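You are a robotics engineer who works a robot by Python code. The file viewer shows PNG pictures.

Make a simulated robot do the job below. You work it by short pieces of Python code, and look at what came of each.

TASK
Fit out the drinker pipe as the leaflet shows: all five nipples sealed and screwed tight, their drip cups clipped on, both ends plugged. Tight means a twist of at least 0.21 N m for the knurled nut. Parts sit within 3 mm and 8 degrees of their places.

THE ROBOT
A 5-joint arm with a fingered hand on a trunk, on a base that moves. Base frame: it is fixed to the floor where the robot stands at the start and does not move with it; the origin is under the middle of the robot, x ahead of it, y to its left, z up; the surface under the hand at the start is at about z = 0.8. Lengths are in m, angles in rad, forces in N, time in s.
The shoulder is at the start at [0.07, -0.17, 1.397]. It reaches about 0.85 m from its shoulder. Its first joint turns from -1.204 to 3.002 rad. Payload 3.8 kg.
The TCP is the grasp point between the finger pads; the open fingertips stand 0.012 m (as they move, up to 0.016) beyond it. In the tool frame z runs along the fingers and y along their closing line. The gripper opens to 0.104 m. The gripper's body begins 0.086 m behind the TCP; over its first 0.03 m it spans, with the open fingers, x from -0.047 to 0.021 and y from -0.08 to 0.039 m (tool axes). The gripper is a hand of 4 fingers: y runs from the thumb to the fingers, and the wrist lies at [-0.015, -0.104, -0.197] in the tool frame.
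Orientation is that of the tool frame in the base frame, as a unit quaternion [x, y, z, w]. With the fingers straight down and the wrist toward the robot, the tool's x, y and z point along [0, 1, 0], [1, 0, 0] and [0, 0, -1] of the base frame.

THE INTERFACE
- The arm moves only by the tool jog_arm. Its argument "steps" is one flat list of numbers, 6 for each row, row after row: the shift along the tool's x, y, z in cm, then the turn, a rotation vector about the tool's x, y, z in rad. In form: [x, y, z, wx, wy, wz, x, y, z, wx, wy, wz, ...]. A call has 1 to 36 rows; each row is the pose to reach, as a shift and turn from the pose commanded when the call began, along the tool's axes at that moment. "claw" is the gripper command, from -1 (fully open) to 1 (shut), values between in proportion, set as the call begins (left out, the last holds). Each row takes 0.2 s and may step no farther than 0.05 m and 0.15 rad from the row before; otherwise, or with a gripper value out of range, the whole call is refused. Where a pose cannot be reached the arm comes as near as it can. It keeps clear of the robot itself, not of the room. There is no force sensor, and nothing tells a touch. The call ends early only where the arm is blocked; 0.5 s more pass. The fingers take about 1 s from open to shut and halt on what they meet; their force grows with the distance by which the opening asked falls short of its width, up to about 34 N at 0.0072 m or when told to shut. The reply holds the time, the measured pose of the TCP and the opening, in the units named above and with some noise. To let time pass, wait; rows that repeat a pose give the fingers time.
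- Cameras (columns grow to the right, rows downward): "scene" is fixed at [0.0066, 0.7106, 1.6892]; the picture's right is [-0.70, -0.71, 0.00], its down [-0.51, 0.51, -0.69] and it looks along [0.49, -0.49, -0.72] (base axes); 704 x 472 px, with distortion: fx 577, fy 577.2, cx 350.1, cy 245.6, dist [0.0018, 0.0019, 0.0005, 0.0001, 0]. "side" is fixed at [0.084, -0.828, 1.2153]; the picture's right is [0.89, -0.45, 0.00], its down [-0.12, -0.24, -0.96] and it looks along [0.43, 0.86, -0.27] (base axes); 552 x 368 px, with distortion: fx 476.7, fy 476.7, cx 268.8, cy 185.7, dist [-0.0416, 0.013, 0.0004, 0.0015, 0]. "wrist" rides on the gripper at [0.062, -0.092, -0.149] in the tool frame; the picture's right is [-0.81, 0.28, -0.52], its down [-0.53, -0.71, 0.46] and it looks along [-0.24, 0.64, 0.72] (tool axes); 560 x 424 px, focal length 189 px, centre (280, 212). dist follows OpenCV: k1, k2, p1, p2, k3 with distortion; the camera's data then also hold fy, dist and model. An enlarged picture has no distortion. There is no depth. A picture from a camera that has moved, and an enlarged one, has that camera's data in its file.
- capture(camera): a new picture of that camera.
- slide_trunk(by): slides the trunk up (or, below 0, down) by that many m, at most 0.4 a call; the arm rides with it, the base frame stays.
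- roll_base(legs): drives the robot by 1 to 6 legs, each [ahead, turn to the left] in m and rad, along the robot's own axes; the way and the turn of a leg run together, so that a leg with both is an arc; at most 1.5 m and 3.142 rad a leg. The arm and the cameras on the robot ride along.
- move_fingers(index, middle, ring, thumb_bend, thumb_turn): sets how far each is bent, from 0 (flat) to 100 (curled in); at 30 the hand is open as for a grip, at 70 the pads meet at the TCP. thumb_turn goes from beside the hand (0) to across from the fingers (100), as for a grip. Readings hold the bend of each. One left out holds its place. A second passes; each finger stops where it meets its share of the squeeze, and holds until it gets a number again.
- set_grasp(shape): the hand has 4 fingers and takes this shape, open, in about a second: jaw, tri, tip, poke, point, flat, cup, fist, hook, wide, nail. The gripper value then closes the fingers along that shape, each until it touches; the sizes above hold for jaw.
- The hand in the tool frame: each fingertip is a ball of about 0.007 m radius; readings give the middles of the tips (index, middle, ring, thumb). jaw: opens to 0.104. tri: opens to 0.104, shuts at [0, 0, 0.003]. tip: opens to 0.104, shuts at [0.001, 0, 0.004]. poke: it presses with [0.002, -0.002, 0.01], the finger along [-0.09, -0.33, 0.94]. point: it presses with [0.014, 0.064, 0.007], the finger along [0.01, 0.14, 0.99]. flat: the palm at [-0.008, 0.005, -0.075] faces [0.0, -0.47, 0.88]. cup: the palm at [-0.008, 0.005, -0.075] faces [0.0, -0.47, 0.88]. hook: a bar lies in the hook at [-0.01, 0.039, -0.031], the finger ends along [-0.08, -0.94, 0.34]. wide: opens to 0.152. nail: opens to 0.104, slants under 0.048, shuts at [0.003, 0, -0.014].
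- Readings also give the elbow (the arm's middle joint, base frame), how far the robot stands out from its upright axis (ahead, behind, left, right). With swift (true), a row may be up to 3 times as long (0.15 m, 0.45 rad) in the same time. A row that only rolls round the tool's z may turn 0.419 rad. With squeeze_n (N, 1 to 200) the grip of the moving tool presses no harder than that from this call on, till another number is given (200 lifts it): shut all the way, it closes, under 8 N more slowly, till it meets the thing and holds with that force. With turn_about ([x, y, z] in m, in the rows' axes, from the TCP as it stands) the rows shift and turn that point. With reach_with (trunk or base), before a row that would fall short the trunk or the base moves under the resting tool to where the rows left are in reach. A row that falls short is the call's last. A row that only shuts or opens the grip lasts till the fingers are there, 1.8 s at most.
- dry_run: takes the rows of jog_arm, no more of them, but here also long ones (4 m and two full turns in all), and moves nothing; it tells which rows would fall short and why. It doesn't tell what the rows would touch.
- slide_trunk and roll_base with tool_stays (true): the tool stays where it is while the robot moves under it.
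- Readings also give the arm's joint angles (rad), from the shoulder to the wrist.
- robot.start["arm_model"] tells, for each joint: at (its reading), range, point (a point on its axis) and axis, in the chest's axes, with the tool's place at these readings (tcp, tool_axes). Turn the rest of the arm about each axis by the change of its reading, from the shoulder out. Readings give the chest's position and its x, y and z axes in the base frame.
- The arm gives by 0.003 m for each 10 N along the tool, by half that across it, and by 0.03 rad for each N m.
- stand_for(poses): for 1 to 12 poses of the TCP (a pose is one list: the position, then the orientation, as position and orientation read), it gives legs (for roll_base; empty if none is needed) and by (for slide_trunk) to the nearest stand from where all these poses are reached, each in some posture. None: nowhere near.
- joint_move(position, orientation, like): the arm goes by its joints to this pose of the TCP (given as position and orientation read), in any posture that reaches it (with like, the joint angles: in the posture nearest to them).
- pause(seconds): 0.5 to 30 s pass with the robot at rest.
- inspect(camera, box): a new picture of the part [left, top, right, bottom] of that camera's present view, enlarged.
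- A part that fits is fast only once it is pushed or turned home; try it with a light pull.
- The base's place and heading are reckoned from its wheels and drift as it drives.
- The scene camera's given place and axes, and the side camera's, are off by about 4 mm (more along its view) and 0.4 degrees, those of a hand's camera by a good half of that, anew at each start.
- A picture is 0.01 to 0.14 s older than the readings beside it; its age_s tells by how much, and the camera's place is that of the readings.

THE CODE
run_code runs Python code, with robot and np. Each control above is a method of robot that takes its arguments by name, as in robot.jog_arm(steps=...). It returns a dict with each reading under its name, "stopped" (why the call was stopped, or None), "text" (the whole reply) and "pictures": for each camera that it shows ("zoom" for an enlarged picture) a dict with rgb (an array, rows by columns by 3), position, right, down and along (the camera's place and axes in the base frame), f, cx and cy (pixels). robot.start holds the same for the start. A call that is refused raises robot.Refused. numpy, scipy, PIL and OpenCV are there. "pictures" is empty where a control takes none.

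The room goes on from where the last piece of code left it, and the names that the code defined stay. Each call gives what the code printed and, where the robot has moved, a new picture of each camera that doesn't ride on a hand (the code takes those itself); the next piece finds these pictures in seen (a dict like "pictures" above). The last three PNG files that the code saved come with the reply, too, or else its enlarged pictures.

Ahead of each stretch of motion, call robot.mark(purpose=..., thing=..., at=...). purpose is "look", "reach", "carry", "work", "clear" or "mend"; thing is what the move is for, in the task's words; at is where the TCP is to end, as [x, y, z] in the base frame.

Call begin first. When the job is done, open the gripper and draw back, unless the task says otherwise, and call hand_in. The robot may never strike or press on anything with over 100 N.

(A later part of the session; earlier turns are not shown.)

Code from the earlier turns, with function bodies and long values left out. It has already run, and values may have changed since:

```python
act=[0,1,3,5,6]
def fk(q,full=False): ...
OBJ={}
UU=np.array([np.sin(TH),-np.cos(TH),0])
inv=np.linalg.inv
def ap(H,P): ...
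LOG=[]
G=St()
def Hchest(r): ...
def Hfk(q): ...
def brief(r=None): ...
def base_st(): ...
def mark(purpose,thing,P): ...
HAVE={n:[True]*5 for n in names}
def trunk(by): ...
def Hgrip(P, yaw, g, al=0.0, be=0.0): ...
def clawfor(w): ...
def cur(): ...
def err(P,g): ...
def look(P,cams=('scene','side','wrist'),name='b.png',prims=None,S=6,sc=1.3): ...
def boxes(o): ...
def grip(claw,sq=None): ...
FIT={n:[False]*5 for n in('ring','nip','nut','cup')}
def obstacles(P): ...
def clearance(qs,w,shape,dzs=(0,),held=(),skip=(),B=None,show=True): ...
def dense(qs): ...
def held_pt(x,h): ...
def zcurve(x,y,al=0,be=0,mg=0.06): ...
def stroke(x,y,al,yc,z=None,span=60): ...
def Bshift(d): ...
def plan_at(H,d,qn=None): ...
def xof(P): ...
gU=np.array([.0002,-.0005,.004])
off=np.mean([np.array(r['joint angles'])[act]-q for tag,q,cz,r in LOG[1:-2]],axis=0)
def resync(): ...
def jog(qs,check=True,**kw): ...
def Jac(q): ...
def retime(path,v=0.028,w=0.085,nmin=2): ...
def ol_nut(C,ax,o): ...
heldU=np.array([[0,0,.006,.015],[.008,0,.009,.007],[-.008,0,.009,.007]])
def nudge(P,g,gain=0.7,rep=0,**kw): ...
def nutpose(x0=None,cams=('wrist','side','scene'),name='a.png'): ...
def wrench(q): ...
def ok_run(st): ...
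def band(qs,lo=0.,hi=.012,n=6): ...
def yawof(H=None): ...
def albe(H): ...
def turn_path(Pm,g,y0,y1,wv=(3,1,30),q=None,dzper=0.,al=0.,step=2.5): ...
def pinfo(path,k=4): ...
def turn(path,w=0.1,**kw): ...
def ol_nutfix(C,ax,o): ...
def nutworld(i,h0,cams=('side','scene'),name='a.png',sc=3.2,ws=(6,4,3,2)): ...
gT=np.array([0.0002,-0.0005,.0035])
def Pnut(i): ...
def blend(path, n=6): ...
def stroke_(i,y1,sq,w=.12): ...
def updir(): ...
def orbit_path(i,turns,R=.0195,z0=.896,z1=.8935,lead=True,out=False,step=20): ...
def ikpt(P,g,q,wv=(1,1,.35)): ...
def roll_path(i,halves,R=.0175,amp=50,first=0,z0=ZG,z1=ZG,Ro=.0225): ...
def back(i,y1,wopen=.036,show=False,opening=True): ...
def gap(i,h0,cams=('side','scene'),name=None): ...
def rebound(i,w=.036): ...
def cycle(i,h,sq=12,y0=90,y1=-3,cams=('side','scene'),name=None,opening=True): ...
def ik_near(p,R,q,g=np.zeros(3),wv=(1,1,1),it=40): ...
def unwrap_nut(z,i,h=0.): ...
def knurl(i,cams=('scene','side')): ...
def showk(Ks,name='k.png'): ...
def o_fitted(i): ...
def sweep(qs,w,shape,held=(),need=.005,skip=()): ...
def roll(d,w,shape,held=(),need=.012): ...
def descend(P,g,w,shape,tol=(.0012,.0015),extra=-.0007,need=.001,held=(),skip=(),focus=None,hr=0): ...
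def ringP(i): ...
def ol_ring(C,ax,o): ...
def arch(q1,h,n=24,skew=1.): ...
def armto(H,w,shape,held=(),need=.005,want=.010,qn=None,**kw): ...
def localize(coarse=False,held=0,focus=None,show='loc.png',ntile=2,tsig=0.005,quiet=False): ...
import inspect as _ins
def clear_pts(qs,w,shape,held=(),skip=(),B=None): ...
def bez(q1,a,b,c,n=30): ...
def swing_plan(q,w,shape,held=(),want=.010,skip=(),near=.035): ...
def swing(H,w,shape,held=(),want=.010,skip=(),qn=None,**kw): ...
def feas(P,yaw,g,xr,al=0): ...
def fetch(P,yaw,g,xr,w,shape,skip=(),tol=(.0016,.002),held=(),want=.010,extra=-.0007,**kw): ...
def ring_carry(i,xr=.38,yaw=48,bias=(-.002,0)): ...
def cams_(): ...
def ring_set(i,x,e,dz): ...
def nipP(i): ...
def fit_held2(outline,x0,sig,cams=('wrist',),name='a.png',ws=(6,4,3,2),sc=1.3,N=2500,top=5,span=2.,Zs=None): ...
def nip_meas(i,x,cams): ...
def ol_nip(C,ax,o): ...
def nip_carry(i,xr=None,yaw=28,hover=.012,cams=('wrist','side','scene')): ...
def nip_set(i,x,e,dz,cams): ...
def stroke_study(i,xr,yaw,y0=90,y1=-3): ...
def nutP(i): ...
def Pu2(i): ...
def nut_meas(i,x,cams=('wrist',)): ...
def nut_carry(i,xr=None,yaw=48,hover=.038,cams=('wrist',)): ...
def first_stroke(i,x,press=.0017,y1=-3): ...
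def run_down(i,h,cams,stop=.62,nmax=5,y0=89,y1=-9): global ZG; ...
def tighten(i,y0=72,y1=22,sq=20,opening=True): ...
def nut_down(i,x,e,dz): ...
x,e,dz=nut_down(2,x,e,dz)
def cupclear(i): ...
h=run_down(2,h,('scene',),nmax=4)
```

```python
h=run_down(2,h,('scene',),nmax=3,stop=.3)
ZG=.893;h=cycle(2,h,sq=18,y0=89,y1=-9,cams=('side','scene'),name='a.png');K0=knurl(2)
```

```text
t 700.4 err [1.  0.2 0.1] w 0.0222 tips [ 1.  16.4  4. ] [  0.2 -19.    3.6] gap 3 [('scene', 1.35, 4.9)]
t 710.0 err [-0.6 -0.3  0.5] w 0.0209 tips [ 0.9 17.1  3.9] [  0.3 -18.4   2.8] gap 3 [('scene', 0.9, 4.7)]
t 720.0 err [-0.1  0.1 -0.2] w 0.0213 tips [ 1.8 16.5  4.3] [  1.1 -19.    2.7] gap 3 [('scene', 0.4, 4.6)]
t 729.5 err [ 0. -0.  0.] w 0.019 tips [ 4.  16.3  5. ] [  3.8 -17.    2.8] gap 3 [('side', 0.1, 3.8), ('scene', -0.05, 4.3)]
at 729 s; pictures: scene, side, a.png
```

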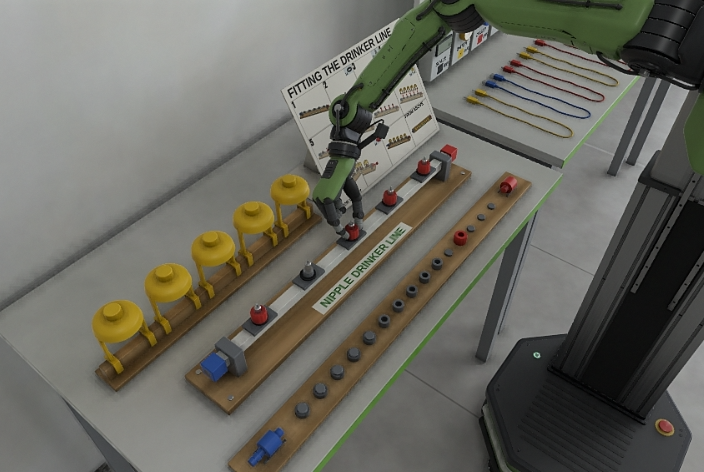

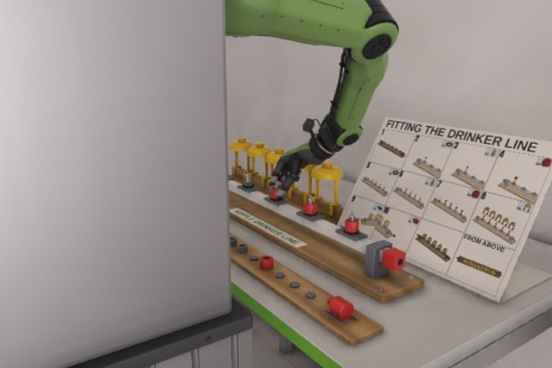

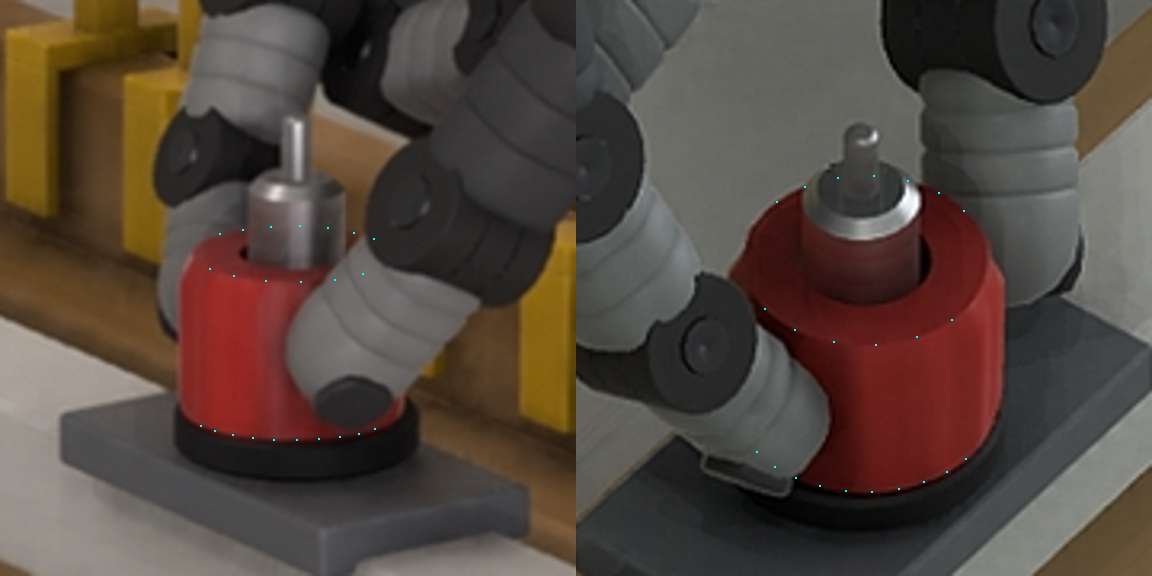

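```python
rv=tighten(2,89,-9,sq=22)
h=gap(2,-.2,('side','scene'),name='a.png');K1=knurl(2);showk([K0,K1])
```

```text
err [ 0.4 -0.3 -0.2] w 0.022 tips [ 1.3 17.5  4. ] [ -3.7 -16.8   2.3]
grip t 741.0 w 0.0374 bend [56.0, 94.0, 96.0, 55.0, 100.0] tips [[-0.0001, 0.025, 0.004], [-0.009, -0.0038, -0.0483], [-0.0248, -0.007, -0.0564], [0.0001, -0.0258, 0.0032]]
rebound mrad about s,t,z [-0.7 -0.  -8.9] shift mm [ 0.22  1.66 -0.12] dq [ 0.002 -0.005  0.    -0.005  0.002]
gap 3 [('side', -0.2, 3.6), ('scene', -0.35, 4.3)]
at 741 s; pictures: scene, side, a.png, k.png
```

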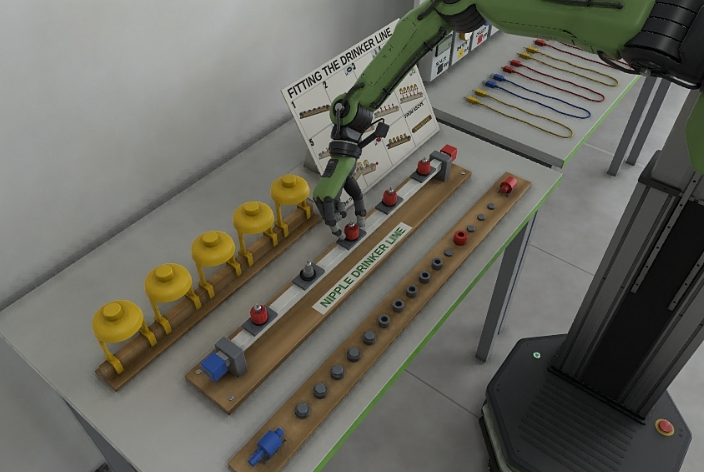

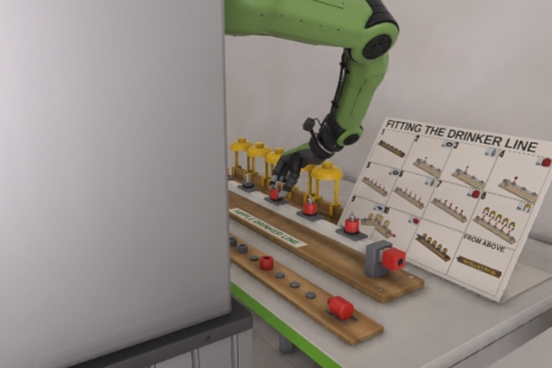

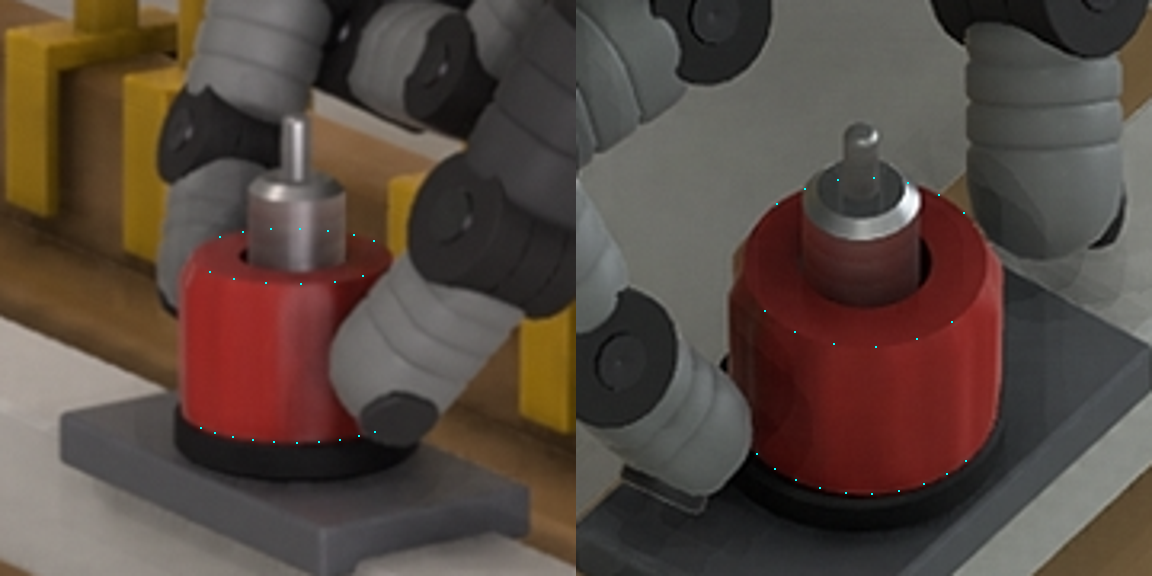

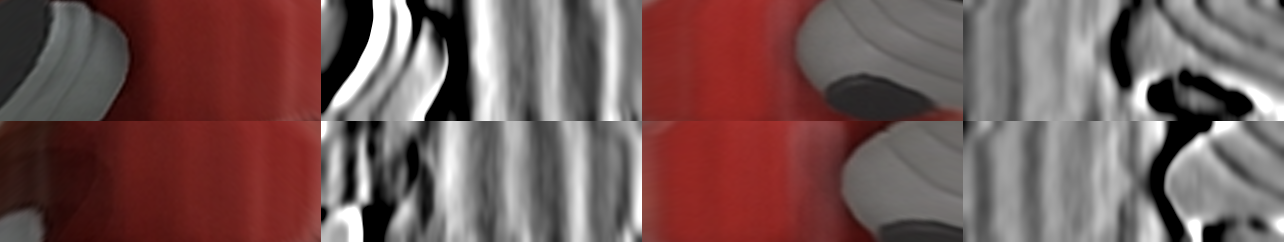

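```python
rv=tighten(2,62,20,sq=24,opening=False)
h=gap(2,-.2,('side','scene'),name='a.png');K2=knurl(2);showk([K0,K1,K2])
```

```text
err [ 0.8 -1.4 -1.2] w 0.018 tips [ 0.2 15.8  3.5] [ -8.7 -17.5   1.3]
grip t 748.2 w 0.0374 bend [55.0, 95.0, 96.0, 56.0, 100.0] tips [[0.0003, 0.0255, 0.0042], [-0.0082, -0.003, -0.0499], [-0.0249, -0.0087, -0.0576], [-0.0012, -0.0258, 0.0031]]
rebound mrad about s,t,z [  3.2   1.4 -13. ] shift mm [-0.27  2.63 -0.2 ] dq [ 0.002 -0.004 -0.002 -0.009  0.005]
gap 3 [('side', -0.2, 3.8), ('scene', -0.3, 3.1)]
at 748 s; pictures: scene, side, a.png, k.png
```

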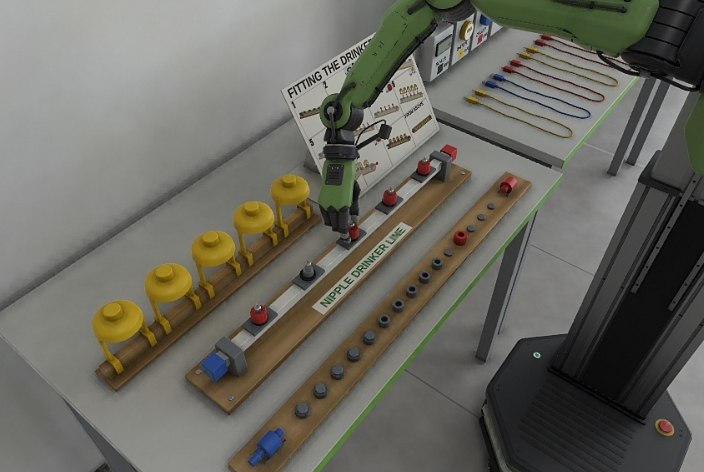

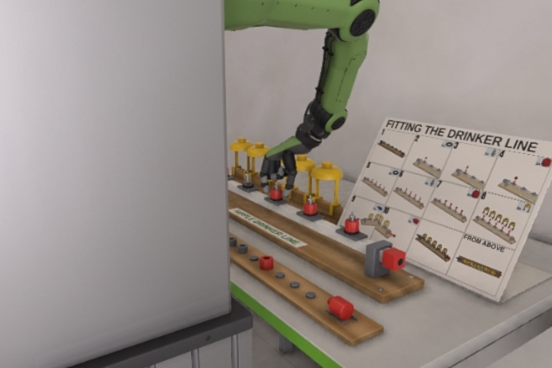

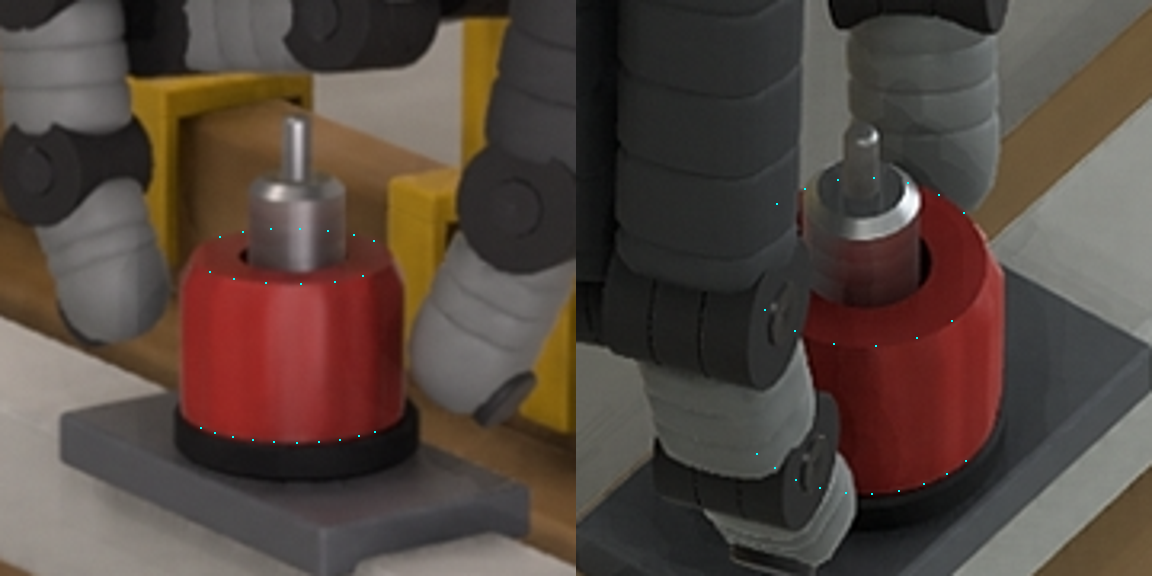

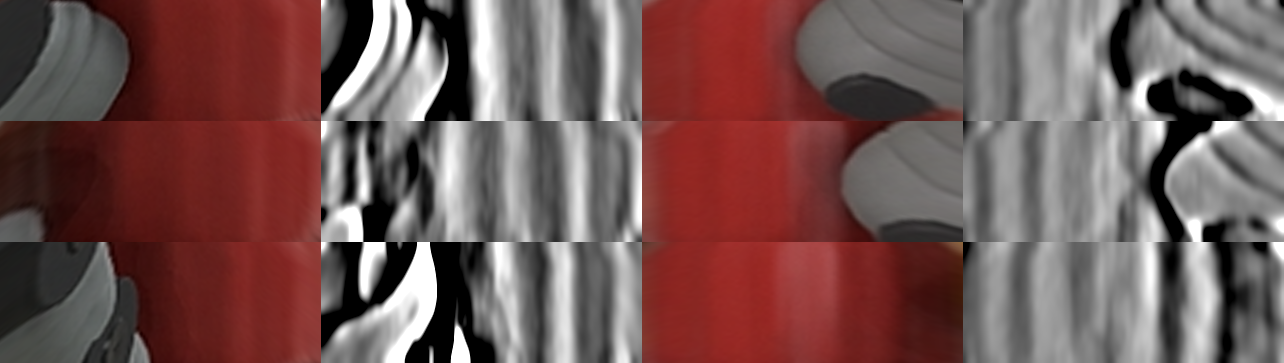

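```python
FIT['nut'][2]=True
P=nutP(1);mark('reach','knurled nut 2',P+[0,0,.004])
e,dz=fetch(P+.0005*UU,42,gU,.355,.038,'tip',skip=('nutT1',),tol=(.0011,.002),extra=-.0007,claw=clawfor(.039));brief()
look(P,('scene','wrist'),name='b.png');gap(2,0,('scene',),name='a.png')
```

```text
drive -0.1736 dz -0.042
swing (0.08, 0.06, 0) rows 12 slack -0.5 clear 3.2 sad2 start 3.3 max tilt 13.8
base s,t,h [ 0.8102 -0.5185 91.2289] [0.1371, -0.4565, 1.727]
loc: tcp stz [ 0.447  -0.1518  0.8668] vs pred mm [-0.91 -2.91  0.34] dyaw 1.6 tilt [-1.7  2.2] n 447 inl 0.90 med 0.26
target - grip: tool x,y mm [-3.44  1.12] dz mm -42.3
nudge dq [ 0.0028  0.0064 -0.0069  0.0074  0.0069] z moves mm 1.6
clearance [('tray0', 3.3, 0), ('table', 13.3, 0), ('nipT4', 45.9, 0)]
loc: tcp stz [ 0.4405 -0.1504  0.8233] vs pred mm [-3.84 -0.16 -0.5 ] dyaw 0.6 tilt [1.3 4.6] n 224 inl 0.89 med 0.32
target - grip: tool x,y mm [ 1.93 -2.79] dz mm 1.2
t 753.9 dq [-0.011  0.005 -0.009  0.015 -0.009] dpose(tool) mm [-0.  -2.6  2.5] mrad [  9.5   2.  -11.3] chest [0.1372, -0.457, 1.251] cz 1.2502 w 0.04 bend [55.0, 93.0, 95.0, 54.0, 100.0]
gap 3 [('scene', -0.3, 4.0)]
at 754 s; pictures: scene, side, b.png, a.png
```

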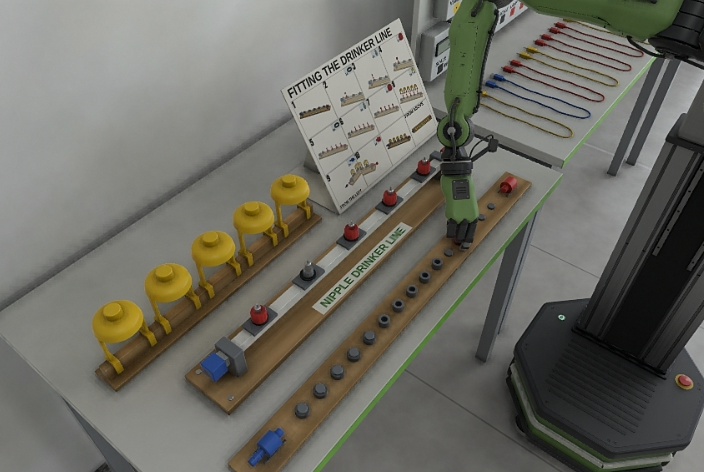

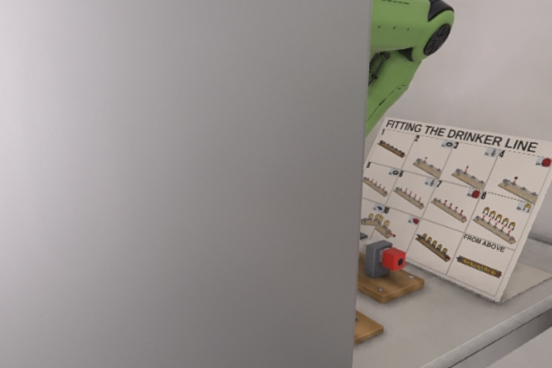

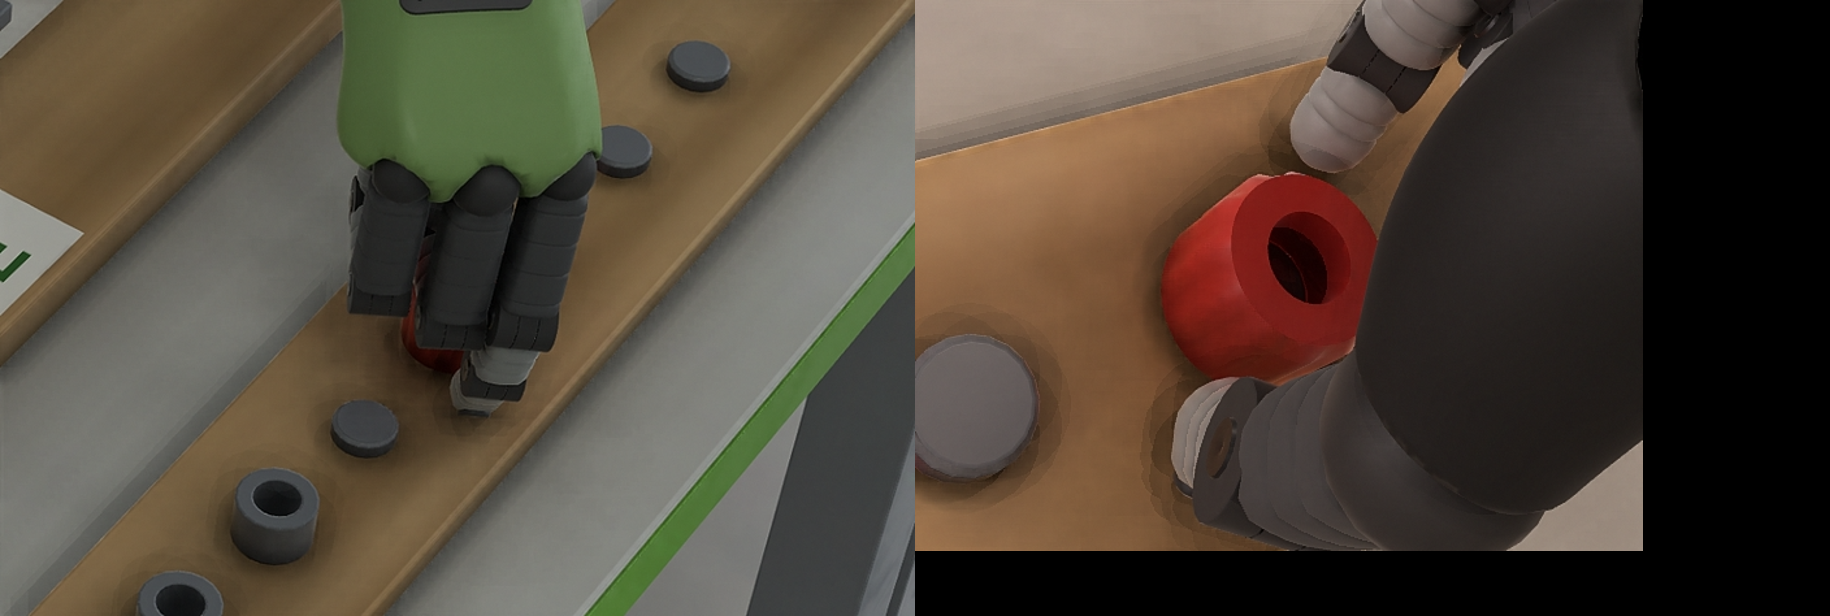

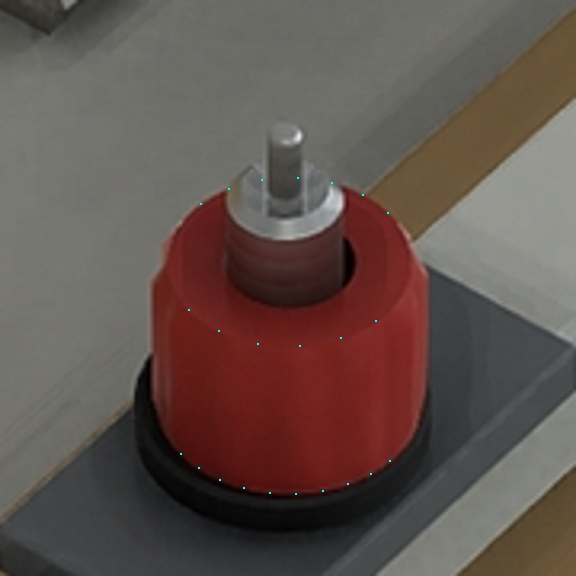

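```python
def shift(P,g,gain=.85,wv=(1,1,1),**kw):
    H=cur();P0_=ap(H,g);Pd=P0_+(np.asarray(P)-P0_)*gain;Bi=inv(G.B);R=fk(G.q)[1];q=G.q;path=[G.q]
    for f in(.34,.67,1):
        q,er,ep=ik_near(ap(Bi,P0_+(Pd-P0_)*f),R,q,g,wv);assert ep<2e-4;path.append(q)
    jog(retime(path,nmin=1),**kw)
shift(P,gU);localize(focus=P,ntile=2,show=None);e,dz=err(P,gU)
assert abs(e[0])<.0012
def nut_carry(i,xr=None,yaw=48,hover=.038,cams=('wrist',)):
    grip(1,8);HAVE['nut'][i]=False;g=ap(inv(cur()),nutP(i));x0=np.r_[.0004,-.0008,g[2]-.001,0,0]
    Ps=Pu2(i);mark('carry','knurled nut %d'%(i+1),Ps-[0,0,.002])
    d=0 if xr is None else xof(Ps)-xr;q,dz=plan_at(Hgrip(Ps,yaw,x0[:3]),d);print('drive',d,'dz',dz)
    trunk(max(dz+hover,.062 if d else .034))
    roll(d,.024,'tip',heldU,need=.008)
    try: localize(coarse=abs(d)>.004,held=24,ntile=3,show=None,tsig=.003)
    except AssertionError as ex: print(ex)
    x=fit_held2(ol_nut,x0,[.001,.0012,.0005,.03,.03],('wrist',),name='b.png')
    assert np.abs(x[3:]).max()<.1
    swing(Hgrip(Ps,yaw,held_pt(x,.004)),.024,'tip',heldU);brief()
    localize(coarse=True,focus=OBJ['sad'][i],held=24,ntile=2,show=None)
    return nut_meas(i,x,cams)
x,e,dz=nut_carry(1,xr=.36,hover=.042,cams=('wrist','side'))
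```

```text
loc: tcp stz [ 0.4433 -0.1488  0.824 ] vs pred mm [ 0.37  1.13 -0.33] dyaw -0.5 tilt [-2.2  3.3] n 213 inl 0.91 med 0.27
target - grip: tool x,y mm [0.82 0.69] dz mm 0.5
grip t 756.0 w 0.0258 bend [62.0, 96.0, 98.0, 59.0, 100.0] tips [[-0.001, 0.0171, 0.0048], [-0.0077, -0.0029, -0.0519], [-0.0251, -0.0067, -0.0617], [-0.0004, -0.0211, 0.0024]]
drive 0.3050694936466367 dz 0.04854971363761517
base s,t,h [ 0.5047 -0.5272 91.794 ] [0.0903, -0.1536, 1.731]
loc: tcp stz [ 0.1354 -0.1557  0.9147] vs pred mm [-3.5   3.93  0.16] dyaw 0.4 tilt [-2.   4.7] n 511 inl 0.79 med 0.40
held: mm [ 1.73 -2.3   1.45] lean deg [-0.7 -2.4] n 54/54 inl 0.89 sd [0.07 0.13 0.21 3.39 2.65]
swing (0, 0.02, 1) rows 8 slack 1.2 clear 4.4 sad1 start 69.7 max tilt 2.2
t 761.9 dq [-0.013  0.009 -0.009  0.01  -0.006] dpose(tool) mm [ 0.7 -2.8  1.4] mrad [ 12.5   4.5 -16. ] chest [0.0903, -0.1548, 1.342] cz 1.3408 w 0.0249 bend [62.0, 100.0, 100.0, 59.0, 100.0]
loc: tcp stz [ 0.1273 -0.0015  0.9447] vs pred mm [-0.05 -0.89  1.36] dyaw 1.7 tilt [-7.6  9.8] n 870 inl 0.84 med 0.34
loc: tcp stz [ 0.1273 -0.0015  0.9447] vs pred mm [ 0.02  0.02 -0.02] dyaw 0.1 tilt [-7.5  9.7] n 876 inl 0.84 med 0.33
held: mm [ 1.41 -1.53  2.41] lean deg [-0.7 -2.1] n 90/92 inl 0.80 sd [0.03 0.05 0.05 3.39 2.57]
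target - grip: tool x,y mm [-0.12 -1.4 ] dz mm -32.3
nut origin above the stub-top level by 40.3 mm
at 762 s; pictures: scene, side, b.png, a.png
```

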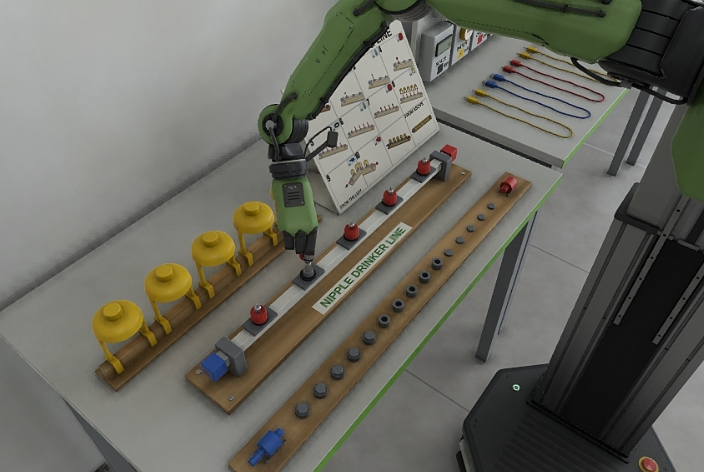

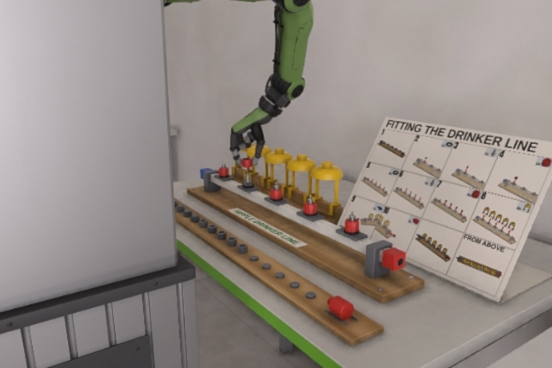

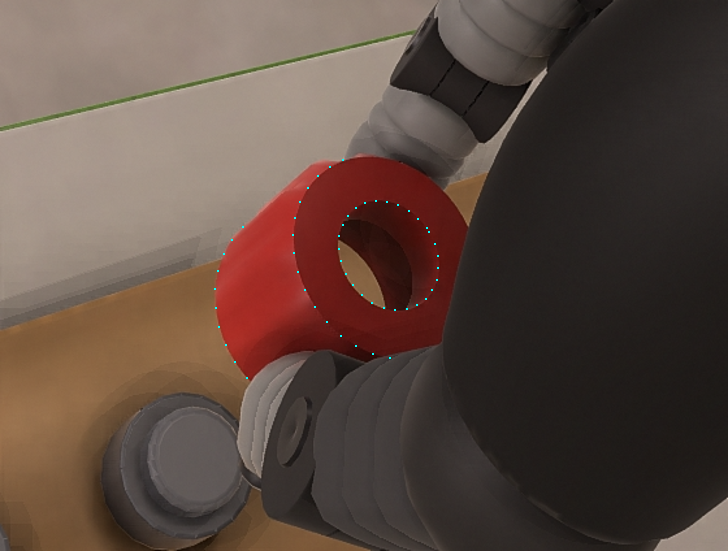

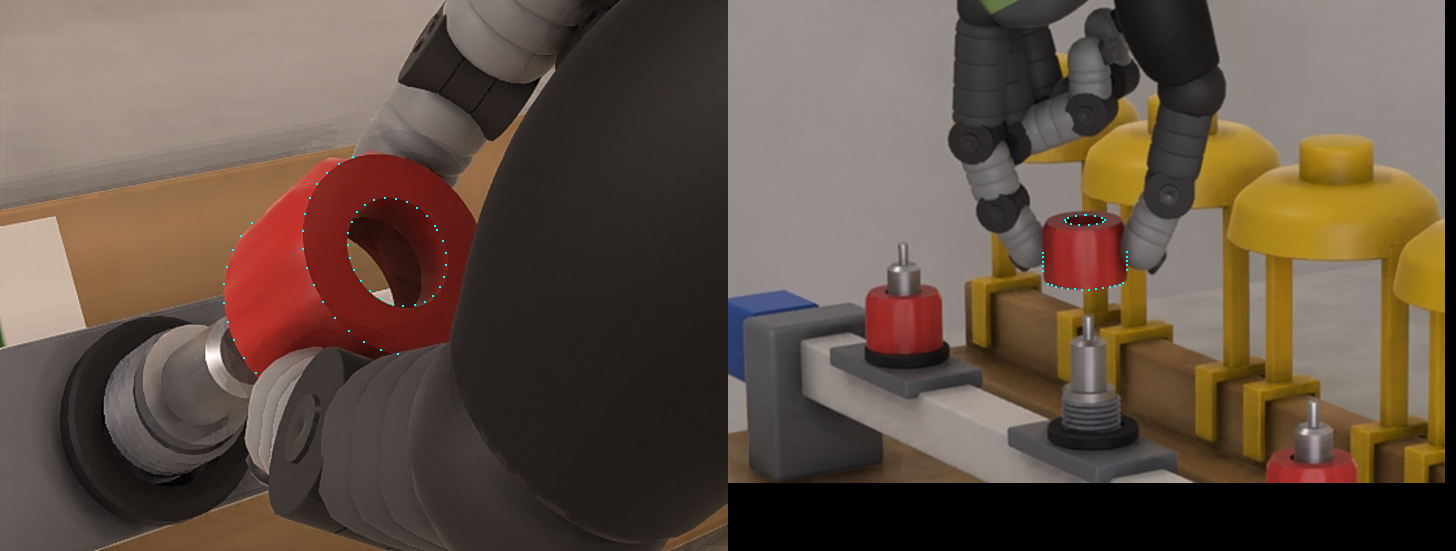

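```python
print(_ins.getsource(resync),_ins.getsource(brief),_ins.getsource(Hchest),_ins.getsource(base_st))
for k in range(0,len(LOG),max(1,len(LOG)//40)):
    tag,q,cz,r=LOG[k]
    if 'joint angles' in r: print(k,tag,r['time'],np.round(np.array(r['joint angles'])[act]-q,3))
```

```text
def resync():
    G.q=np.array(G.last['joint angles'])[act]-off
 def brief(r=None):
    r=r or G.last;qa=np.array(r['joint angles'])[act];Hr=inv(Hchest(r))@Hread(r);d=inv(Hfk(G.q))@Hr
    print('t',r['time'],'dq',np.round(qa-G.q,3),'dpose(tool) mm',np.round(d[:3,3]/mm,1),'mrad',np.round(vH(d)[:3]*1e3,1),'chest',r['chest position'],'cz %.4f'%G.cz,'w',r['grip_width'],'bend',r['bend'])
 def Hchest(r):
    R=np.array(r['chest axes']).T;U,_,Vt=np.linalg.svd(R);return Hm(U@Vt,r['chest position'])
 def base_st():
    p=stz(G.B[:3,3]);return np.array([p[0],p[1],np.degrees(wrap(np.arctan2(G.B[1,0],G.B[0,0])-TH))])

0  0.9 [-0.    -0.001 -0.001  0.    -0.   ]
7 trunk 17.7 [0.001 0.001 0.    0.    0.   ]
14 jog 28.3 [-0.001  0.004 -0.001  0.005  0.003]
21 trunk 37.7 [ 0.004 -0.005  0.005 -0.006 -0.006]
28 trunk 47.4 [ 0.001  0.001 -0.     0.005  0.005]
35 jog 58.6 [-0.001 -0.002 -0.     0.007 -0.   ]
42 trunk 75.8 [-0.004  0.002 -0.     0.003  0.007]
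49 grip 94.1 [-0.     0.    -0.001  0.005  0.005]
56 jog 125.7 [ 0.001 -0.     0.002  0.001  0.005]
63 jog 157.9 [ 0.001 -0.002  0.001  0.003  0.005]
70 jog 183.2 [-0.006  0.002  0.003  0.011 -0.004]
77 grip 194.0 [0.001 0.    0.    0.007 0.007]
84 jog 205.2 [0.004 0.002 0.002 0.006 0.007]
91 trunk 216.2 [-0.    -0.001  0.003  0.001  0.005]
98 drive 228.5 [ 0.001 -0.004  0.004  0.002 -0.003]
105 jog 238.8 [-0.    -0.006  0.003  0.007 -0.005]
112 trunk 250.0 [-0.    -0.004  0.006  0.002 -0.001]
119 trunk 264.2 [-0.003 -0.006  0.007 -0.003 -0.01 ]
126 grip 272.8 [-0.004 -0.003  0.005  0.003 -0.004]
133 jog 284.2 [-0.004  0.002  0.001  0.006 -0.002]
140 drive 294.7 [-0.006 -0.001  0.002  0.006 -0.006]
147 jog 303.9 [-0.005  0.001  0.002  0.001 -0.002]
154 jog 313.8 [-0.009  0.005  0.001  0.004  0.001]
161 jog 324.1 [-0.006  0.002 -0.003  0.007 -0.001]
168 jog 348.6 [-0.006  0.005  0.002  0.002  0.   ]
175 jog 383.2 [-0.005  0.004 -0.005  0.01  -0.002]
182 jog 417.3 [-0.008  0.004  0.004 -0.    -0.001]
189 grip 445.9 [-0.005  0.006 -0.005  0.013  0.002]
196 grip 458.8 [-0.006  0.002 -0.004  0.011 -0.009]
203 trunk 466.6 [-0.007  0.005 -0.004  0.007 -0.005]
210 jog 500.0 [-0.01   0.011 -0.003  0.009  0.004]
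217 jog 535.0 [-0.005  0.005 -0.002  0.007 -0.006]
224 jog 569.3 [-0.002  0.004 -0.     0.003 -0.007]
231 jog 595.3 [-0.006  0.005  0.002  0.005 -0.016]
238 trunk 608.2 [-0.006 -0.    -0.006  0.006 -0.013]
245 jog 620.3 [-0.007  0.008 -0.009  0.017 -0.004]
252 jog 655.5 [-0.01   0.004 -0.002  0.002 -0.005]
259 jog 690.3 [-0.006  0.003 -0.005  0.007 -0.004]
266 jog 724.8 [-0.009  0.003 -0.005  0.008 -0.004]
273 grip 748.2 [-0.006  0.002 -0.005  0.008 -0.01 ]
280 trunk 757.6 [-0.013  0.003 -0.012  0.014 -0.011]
at 762 s; pictures: none, as the robot has not moved
```

```python
def resync2(n=8,gain=1.):
    Q=[robot.capture(camera='side').get('joint angles') for _ in range(n)]
    Q=np.array([q for q in Q if q is not None] or [G.last['joint angles']])[:,act];H=cur();qn=G.q+gain*(Q.mean(0)-off-G.q)
    print('resync by',np.round(qn-G.q,4),'sd',np.round(Q.std(0),4),len(Q));G.q=qn;G.B=H@inv(Hfk(G.q));print('tilt',np.round(G.B[:2,2]*1e3,1),base_st())
print(off);resync2();brief()
x,e,dz=nut_meas(1,x,('wrist','side'))
```

```text
[ 0.0015  0.0003  0.0015  0.0011 -0.    ]
resync by [-0.0142  0.0092 -0.0103  0.0093 -0.0064] sd [0. 0. 0. 0. 0.] 1
tilt [ 2.6 -0.2] [ 0.4945 -0.529  91.218 ]
t 761.9 dq [ 0.002  0.     0.001  0.001 -0.   ] dpose(tool) mm [0.6 1.2 0.3] mrad [-1.3  2.1 -3.7] chest [0.0903, -0.1548, 1.342] cz 1.3408 w 0.0249 bend [62.0, 100.0, 100.0, 59.0, 100.0]
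loc: tcp stz [ 0.1272 -0.0015  0.9447] vs pred mm [-0.08 -0.03  0.02] dyaw -0.2 tilt [2.1 0.7] n 872 inl 0.83 med 0.33
held: mm [ 1.39 -1.52  2.49] lean deg [-0.5 -2.1] n 90/92 inl 0.80 sd [0.03 0.05 0.05 3.44 2.72]
target - grip: tool x,y mm [-0.06 -1.46] dz mm -32.2
nut origin above the stub-top level by 40.2 mm
at 762 s; pictures: a.png
```

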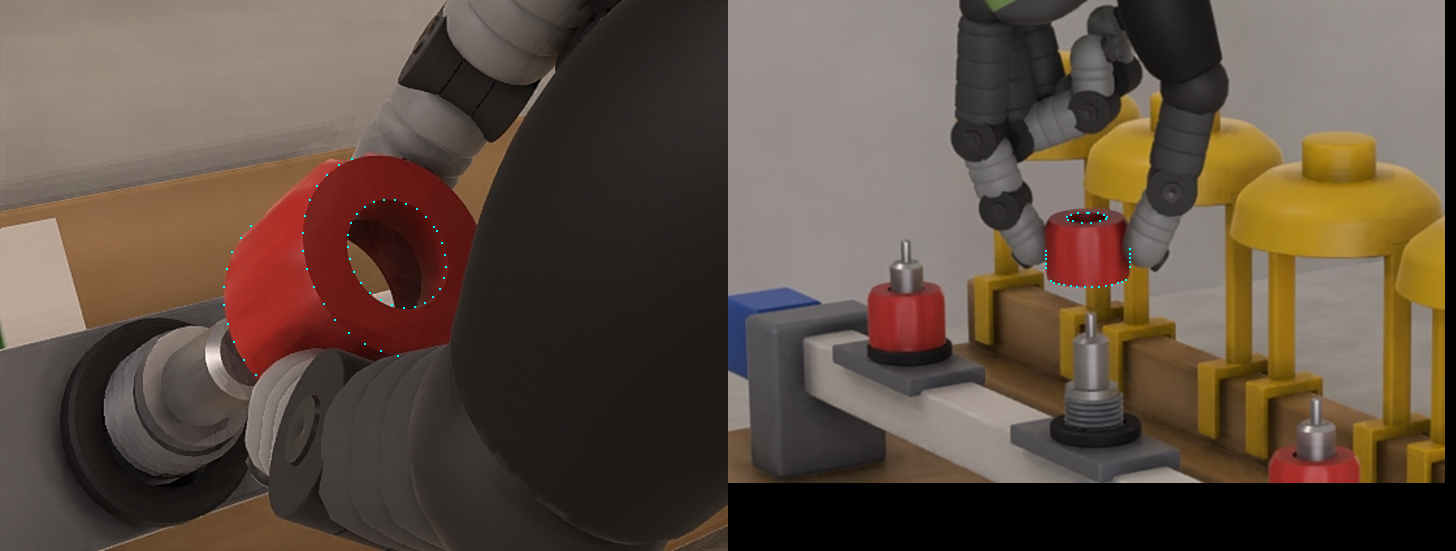

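```python
nudge(Pu2(1),held_pt(x,.004),gain=.75);x,e,dz=nut_meas(1,x,('wrist','side'))
x,e,dz=nut_down(1,x,e,dz)
```

```text
nudge dq [-0.0006 -0.0012 -0.0032  0.0031 -0.0013] z moves mm -0.0
loc: tcp stz [ 0.1272 -0.0013  0.9445] vs pred mm [-0.67 -0.71 -0.22] dyaw 0.6 tilt [0.5 1. ] n 864 inl 0.85 med 0.36
held: mm [ 1.44 -1.6   2.34] lean deg [-0.5 -2.1] n 91/92 inl 0.80 sd [0.03 0.05 0.05 3.42 2.58]
target - grip: tool x,y mm [ 0.08 -1.24] dz mm -32.2
nut origin above the stub-top level by 40.2 mm
loc: tcp stz [ 0.1272 -0.0004  0.9162] vs pred mm [0.08 0.92 0.86] dyaw 0.4 tilt [ 1.8 -0.3] n 768 inl 0.83 med 0.38
held: mm [ 1.73 -2.26  1.32] lean deg [-0.2 -2.4] n 53/54 inl 0.92 sd [0.07 0.13 0.22 3.19 2.49]
target - grip: tool x,y mm [0.37 0.16] dz mm -4.9
nut origin above the stub-top level by 12.9 mm
t 764.4 dq [ 0.002  0.001 -0.     0.004 -0.001] dpose(tool) mm [-1.8  1.7 -0.6] mrad [-3.3  1.7 -3.8] chest [0.0888, -0.1567, 1.294] cz 1.2940 w 0.0263 bend [63.0, 100.0, 100.0, 59.0, 100.0]
loc: tcp stz [ 0.1275 -0.0006  0.899 ] vs pred mm [ 0.23 -0.19  0.4 ] dyaw -0.4 tilt [ 0.4 -1.7] n 703 inl 0.86 med 0.34
held: mm [ 1.75 -2.56  0.44] lean deg [-0.4  0.2] n 49/54 inl 0.86 sd [0.07 0.13 0.22 3.19 2.39]
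target - grip: tool x,y mm [-0.28  0.46] dz mm 11.4
nut origin above the stub-top level by -3.4 mm
at 764 s; pictures: scene, side, a.png
```

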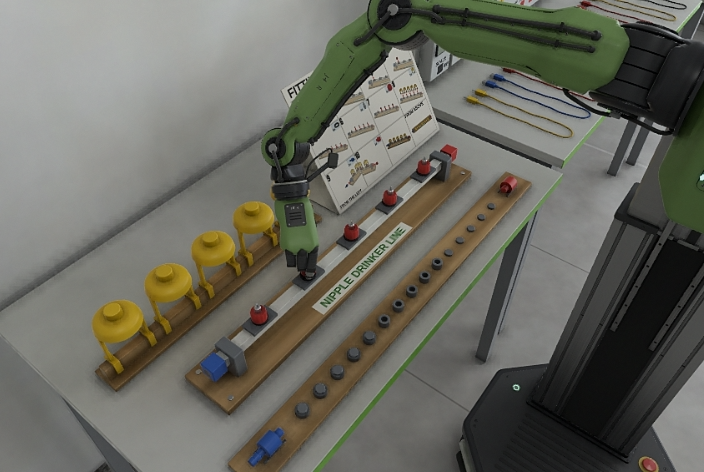

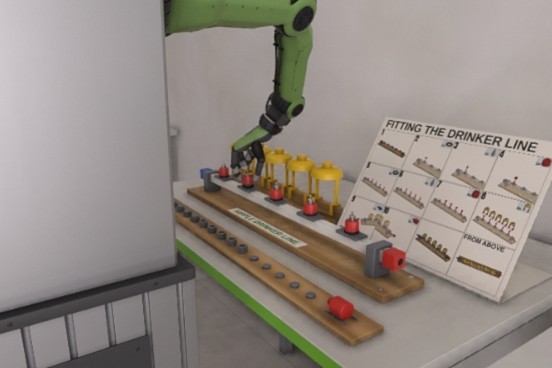

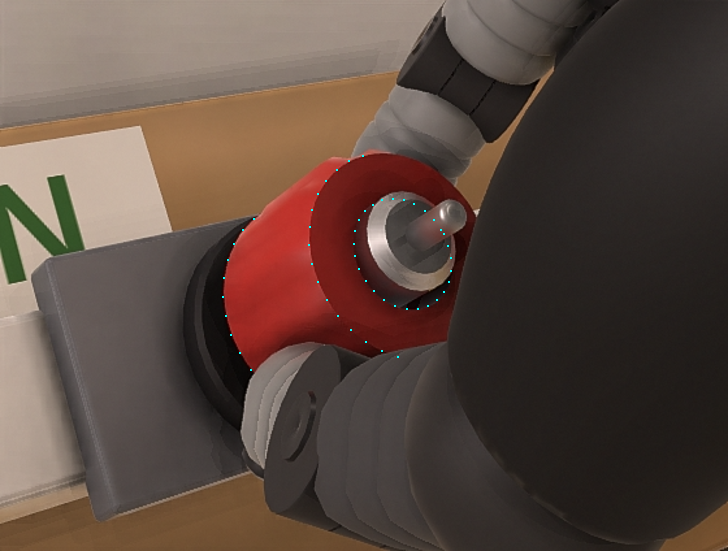

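```python
assert cupclear(1)>.012
mark('work','knurled nut 2',cur()[:3,3]-[0,0,.006])
x[:2]=[.0014,-.0019];first_stroke(1,x,press=.0012,y1=-9)
localize(focus=OBJ['sad'][1],held=24,ntile=2,show=None)
h=gap(1,5.7,('side','scene'),name='b.png')
assert h<6.1
h=run_down(1,h,('side','scene'),nmax=3)
```

```text
cups 0.034591612991056876 cupT3 39
clearance [('plate1', 10.1, 11), ('pipe', 15.0, 11), ('cupT3', 39.9, 11)]
loc: tcp stz [0.129  0.0032 0.8958] vs pred mm [ 1.04  0.27 -0.63] dyaw -1.5 tilt [ 4.4 -3. ] n 1151 inl 0.85 med 0.37
gap 2 [('side', 5.55, 3.4), ('scene', 5.35, 5.0)]
t 777.6 err [ 0.9 -1.7 -0.5] w 0.0199 tips [ 0.7 16.5  3.7] [  0.8 -19.    2.9] gap 2 [('side', 5.1, 3.3), ('scene', 4.95, 5.1)]
t 787.5 err [ 0.1 -0.3 -0.3] w 0.0204 tips [ 0.7 17.7  4.4] [  0.8 -18.1   3.5] gap 2 [('side', 4.4, 3.1), ('scene', 4.4, 5.2)]
t 797.8 err [-0.3  0.3  0.4] w 0.0215 tips [ 0.6 17.7  3.5] [  0.3 -17.8   3.5] gap 2 [('side', 3.95, 3.2), ('scene', 3.9, 5.1)]
at 798 s; pictures: scene, side, b.png, a.png
```

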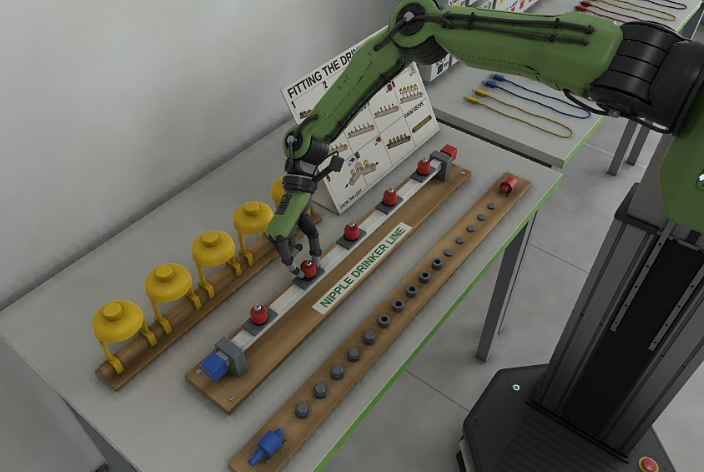

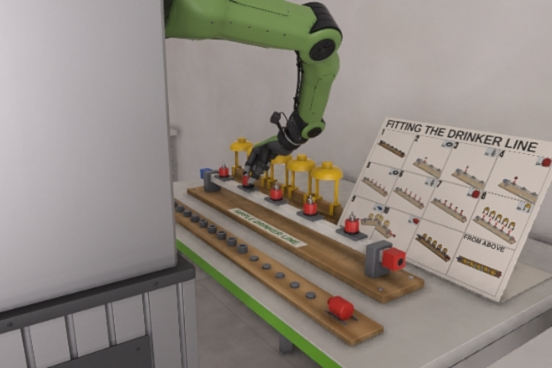

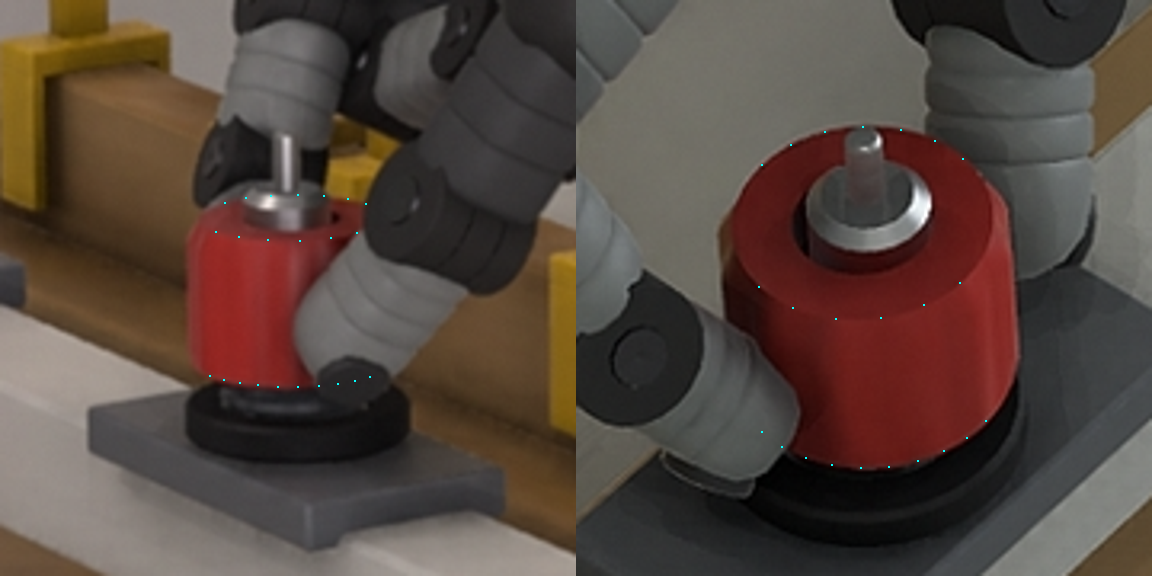

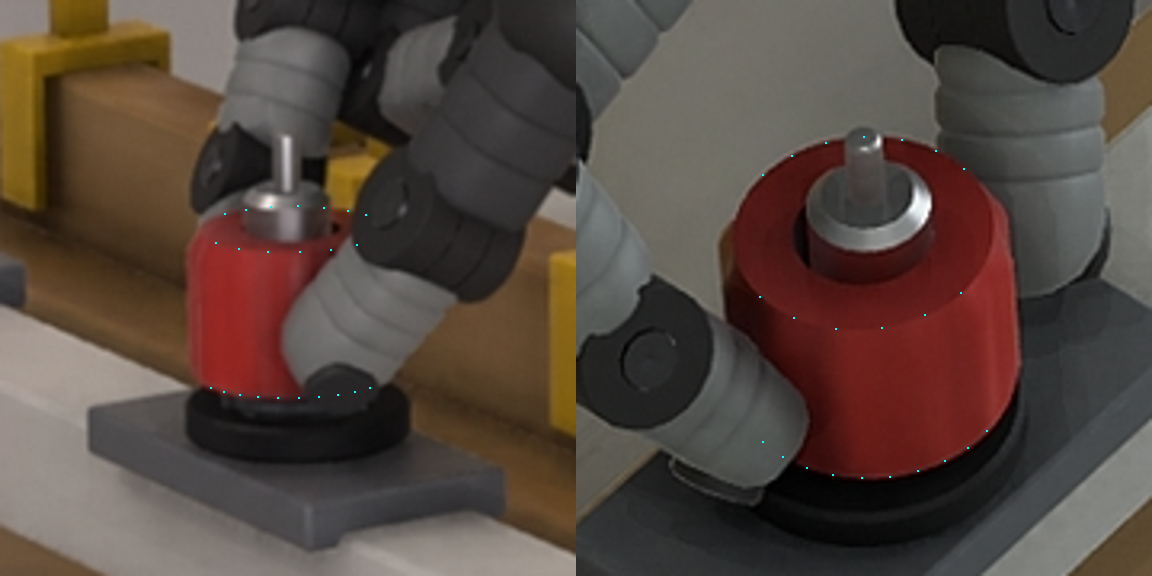

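```python
h=run_down(1,h,('scene',),nmax=4)
```

```text
t 807.2 err [-0.3 -0.3  0.2] w 0.0202 tips [ 0.1 16.9  3.6] [  0.3 -18.7   3.5] gap 2 [('scene', 3.4, 5.2)]
t 817.2 err [-0.1  0.1 -0.4] w 0.0191 tips [ 0.4 16.9  3.6] [  0.1 -18.9   2.7] gap 2 [('scene', 2.9, 5.3)]
t 827.1 err [ 0.6  0.2 -0.1] w 0.0179 tips [-0.3 16.7  3.8] [  1.  -19.3   3.4] gap 2 [('scene', 2.45, 5.3)]
t 836.8 err [-0.7  0.3  0.5] w 0.0215 tips [ 0.1 17.9  4. ] [  1.1 -18.5   3.1] gap 2 [('scene', 1.9, 5.3)]
at 837 s; pictures: scene, side, a.png
```

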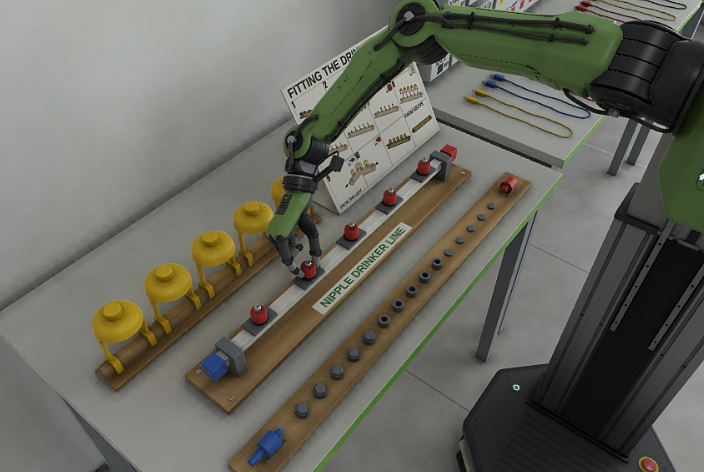

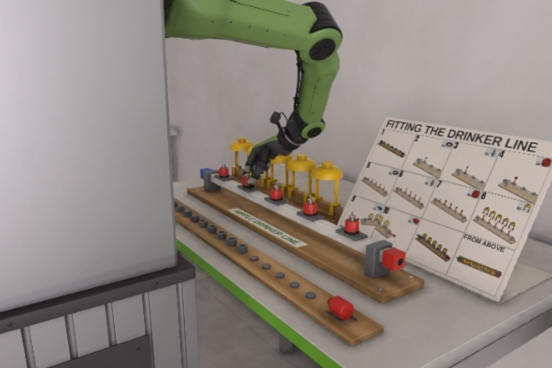

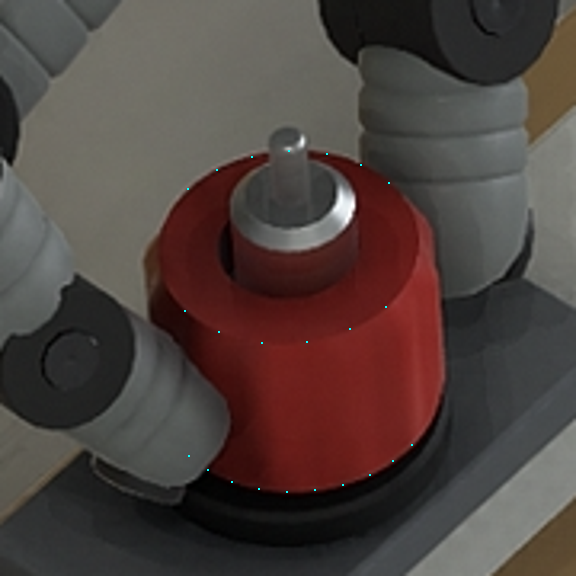

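```python
h=run_down(1,h,('scene',),nmax=4,stop=.25);K0=knurl(1)
ZG=.893;rv=tighten(1,89,-9,sq=23)
h=gap(1,-.2,('side','scene'),name='a.png');K1=knurl(1);showk([K0,K1])
```

```text
t 846.2 err [ 0.7 -0.4 -0.3] w 0.022 tips [ 0.1 16.9  4. ] [ -0.7 -19.    3. ] gap 2 [('scene', 1.45, 5.3)]
t 856.2 err [-0.6  0.3  0.7] w 0.0196 tips [ 0.  16.8  3.2] [  1.1 -17.4   2.9] gap 2 [('scene', 0.95, 5.2)]
t 866.0 err [ 0.4 -0.7 -0.5] w 0.0227 tips [ 0.7 17.2  4.2] [  1.1 -19.4   3.4] gap 2 [('scene', 0.45, 5.0)]
t 876.0 err [-0.9  0.8  0.2] w 0.0235 tips [ 0.1 18.1  3.4] [  0.  -17.7   3. ] gap 2 [('scene', 0.05, 4.8)]
err [ 0.8  0.3 -0.2] w 0.0218 tips [ 2.9 16.4  4. ] [ -3.7 -17.    2.2]
grip t 887.2 w 0.0359 bend [56.0, 93.0, 95.0, 57.0, 100.0] tips [[0.0, 0.0248, 0.0046], [-0.0082, -0.0039, -0.0471], [-0.0248, -0.0072, -0.0562], [-0.001, -0.0268, 0.0028]]
rebound mrad about s,t,z [ -1.8   1.  -10.1] shift mm [-0.57  1.61 -0.83] dq [ 0.004 -0.003 -0.002 -0.006  0.004]
gap 2 [('side', -0.3, 3.6), ('scene', -0.25, 4.6)]
at 887 s; pictures: scene, side, a.png, k.png
```

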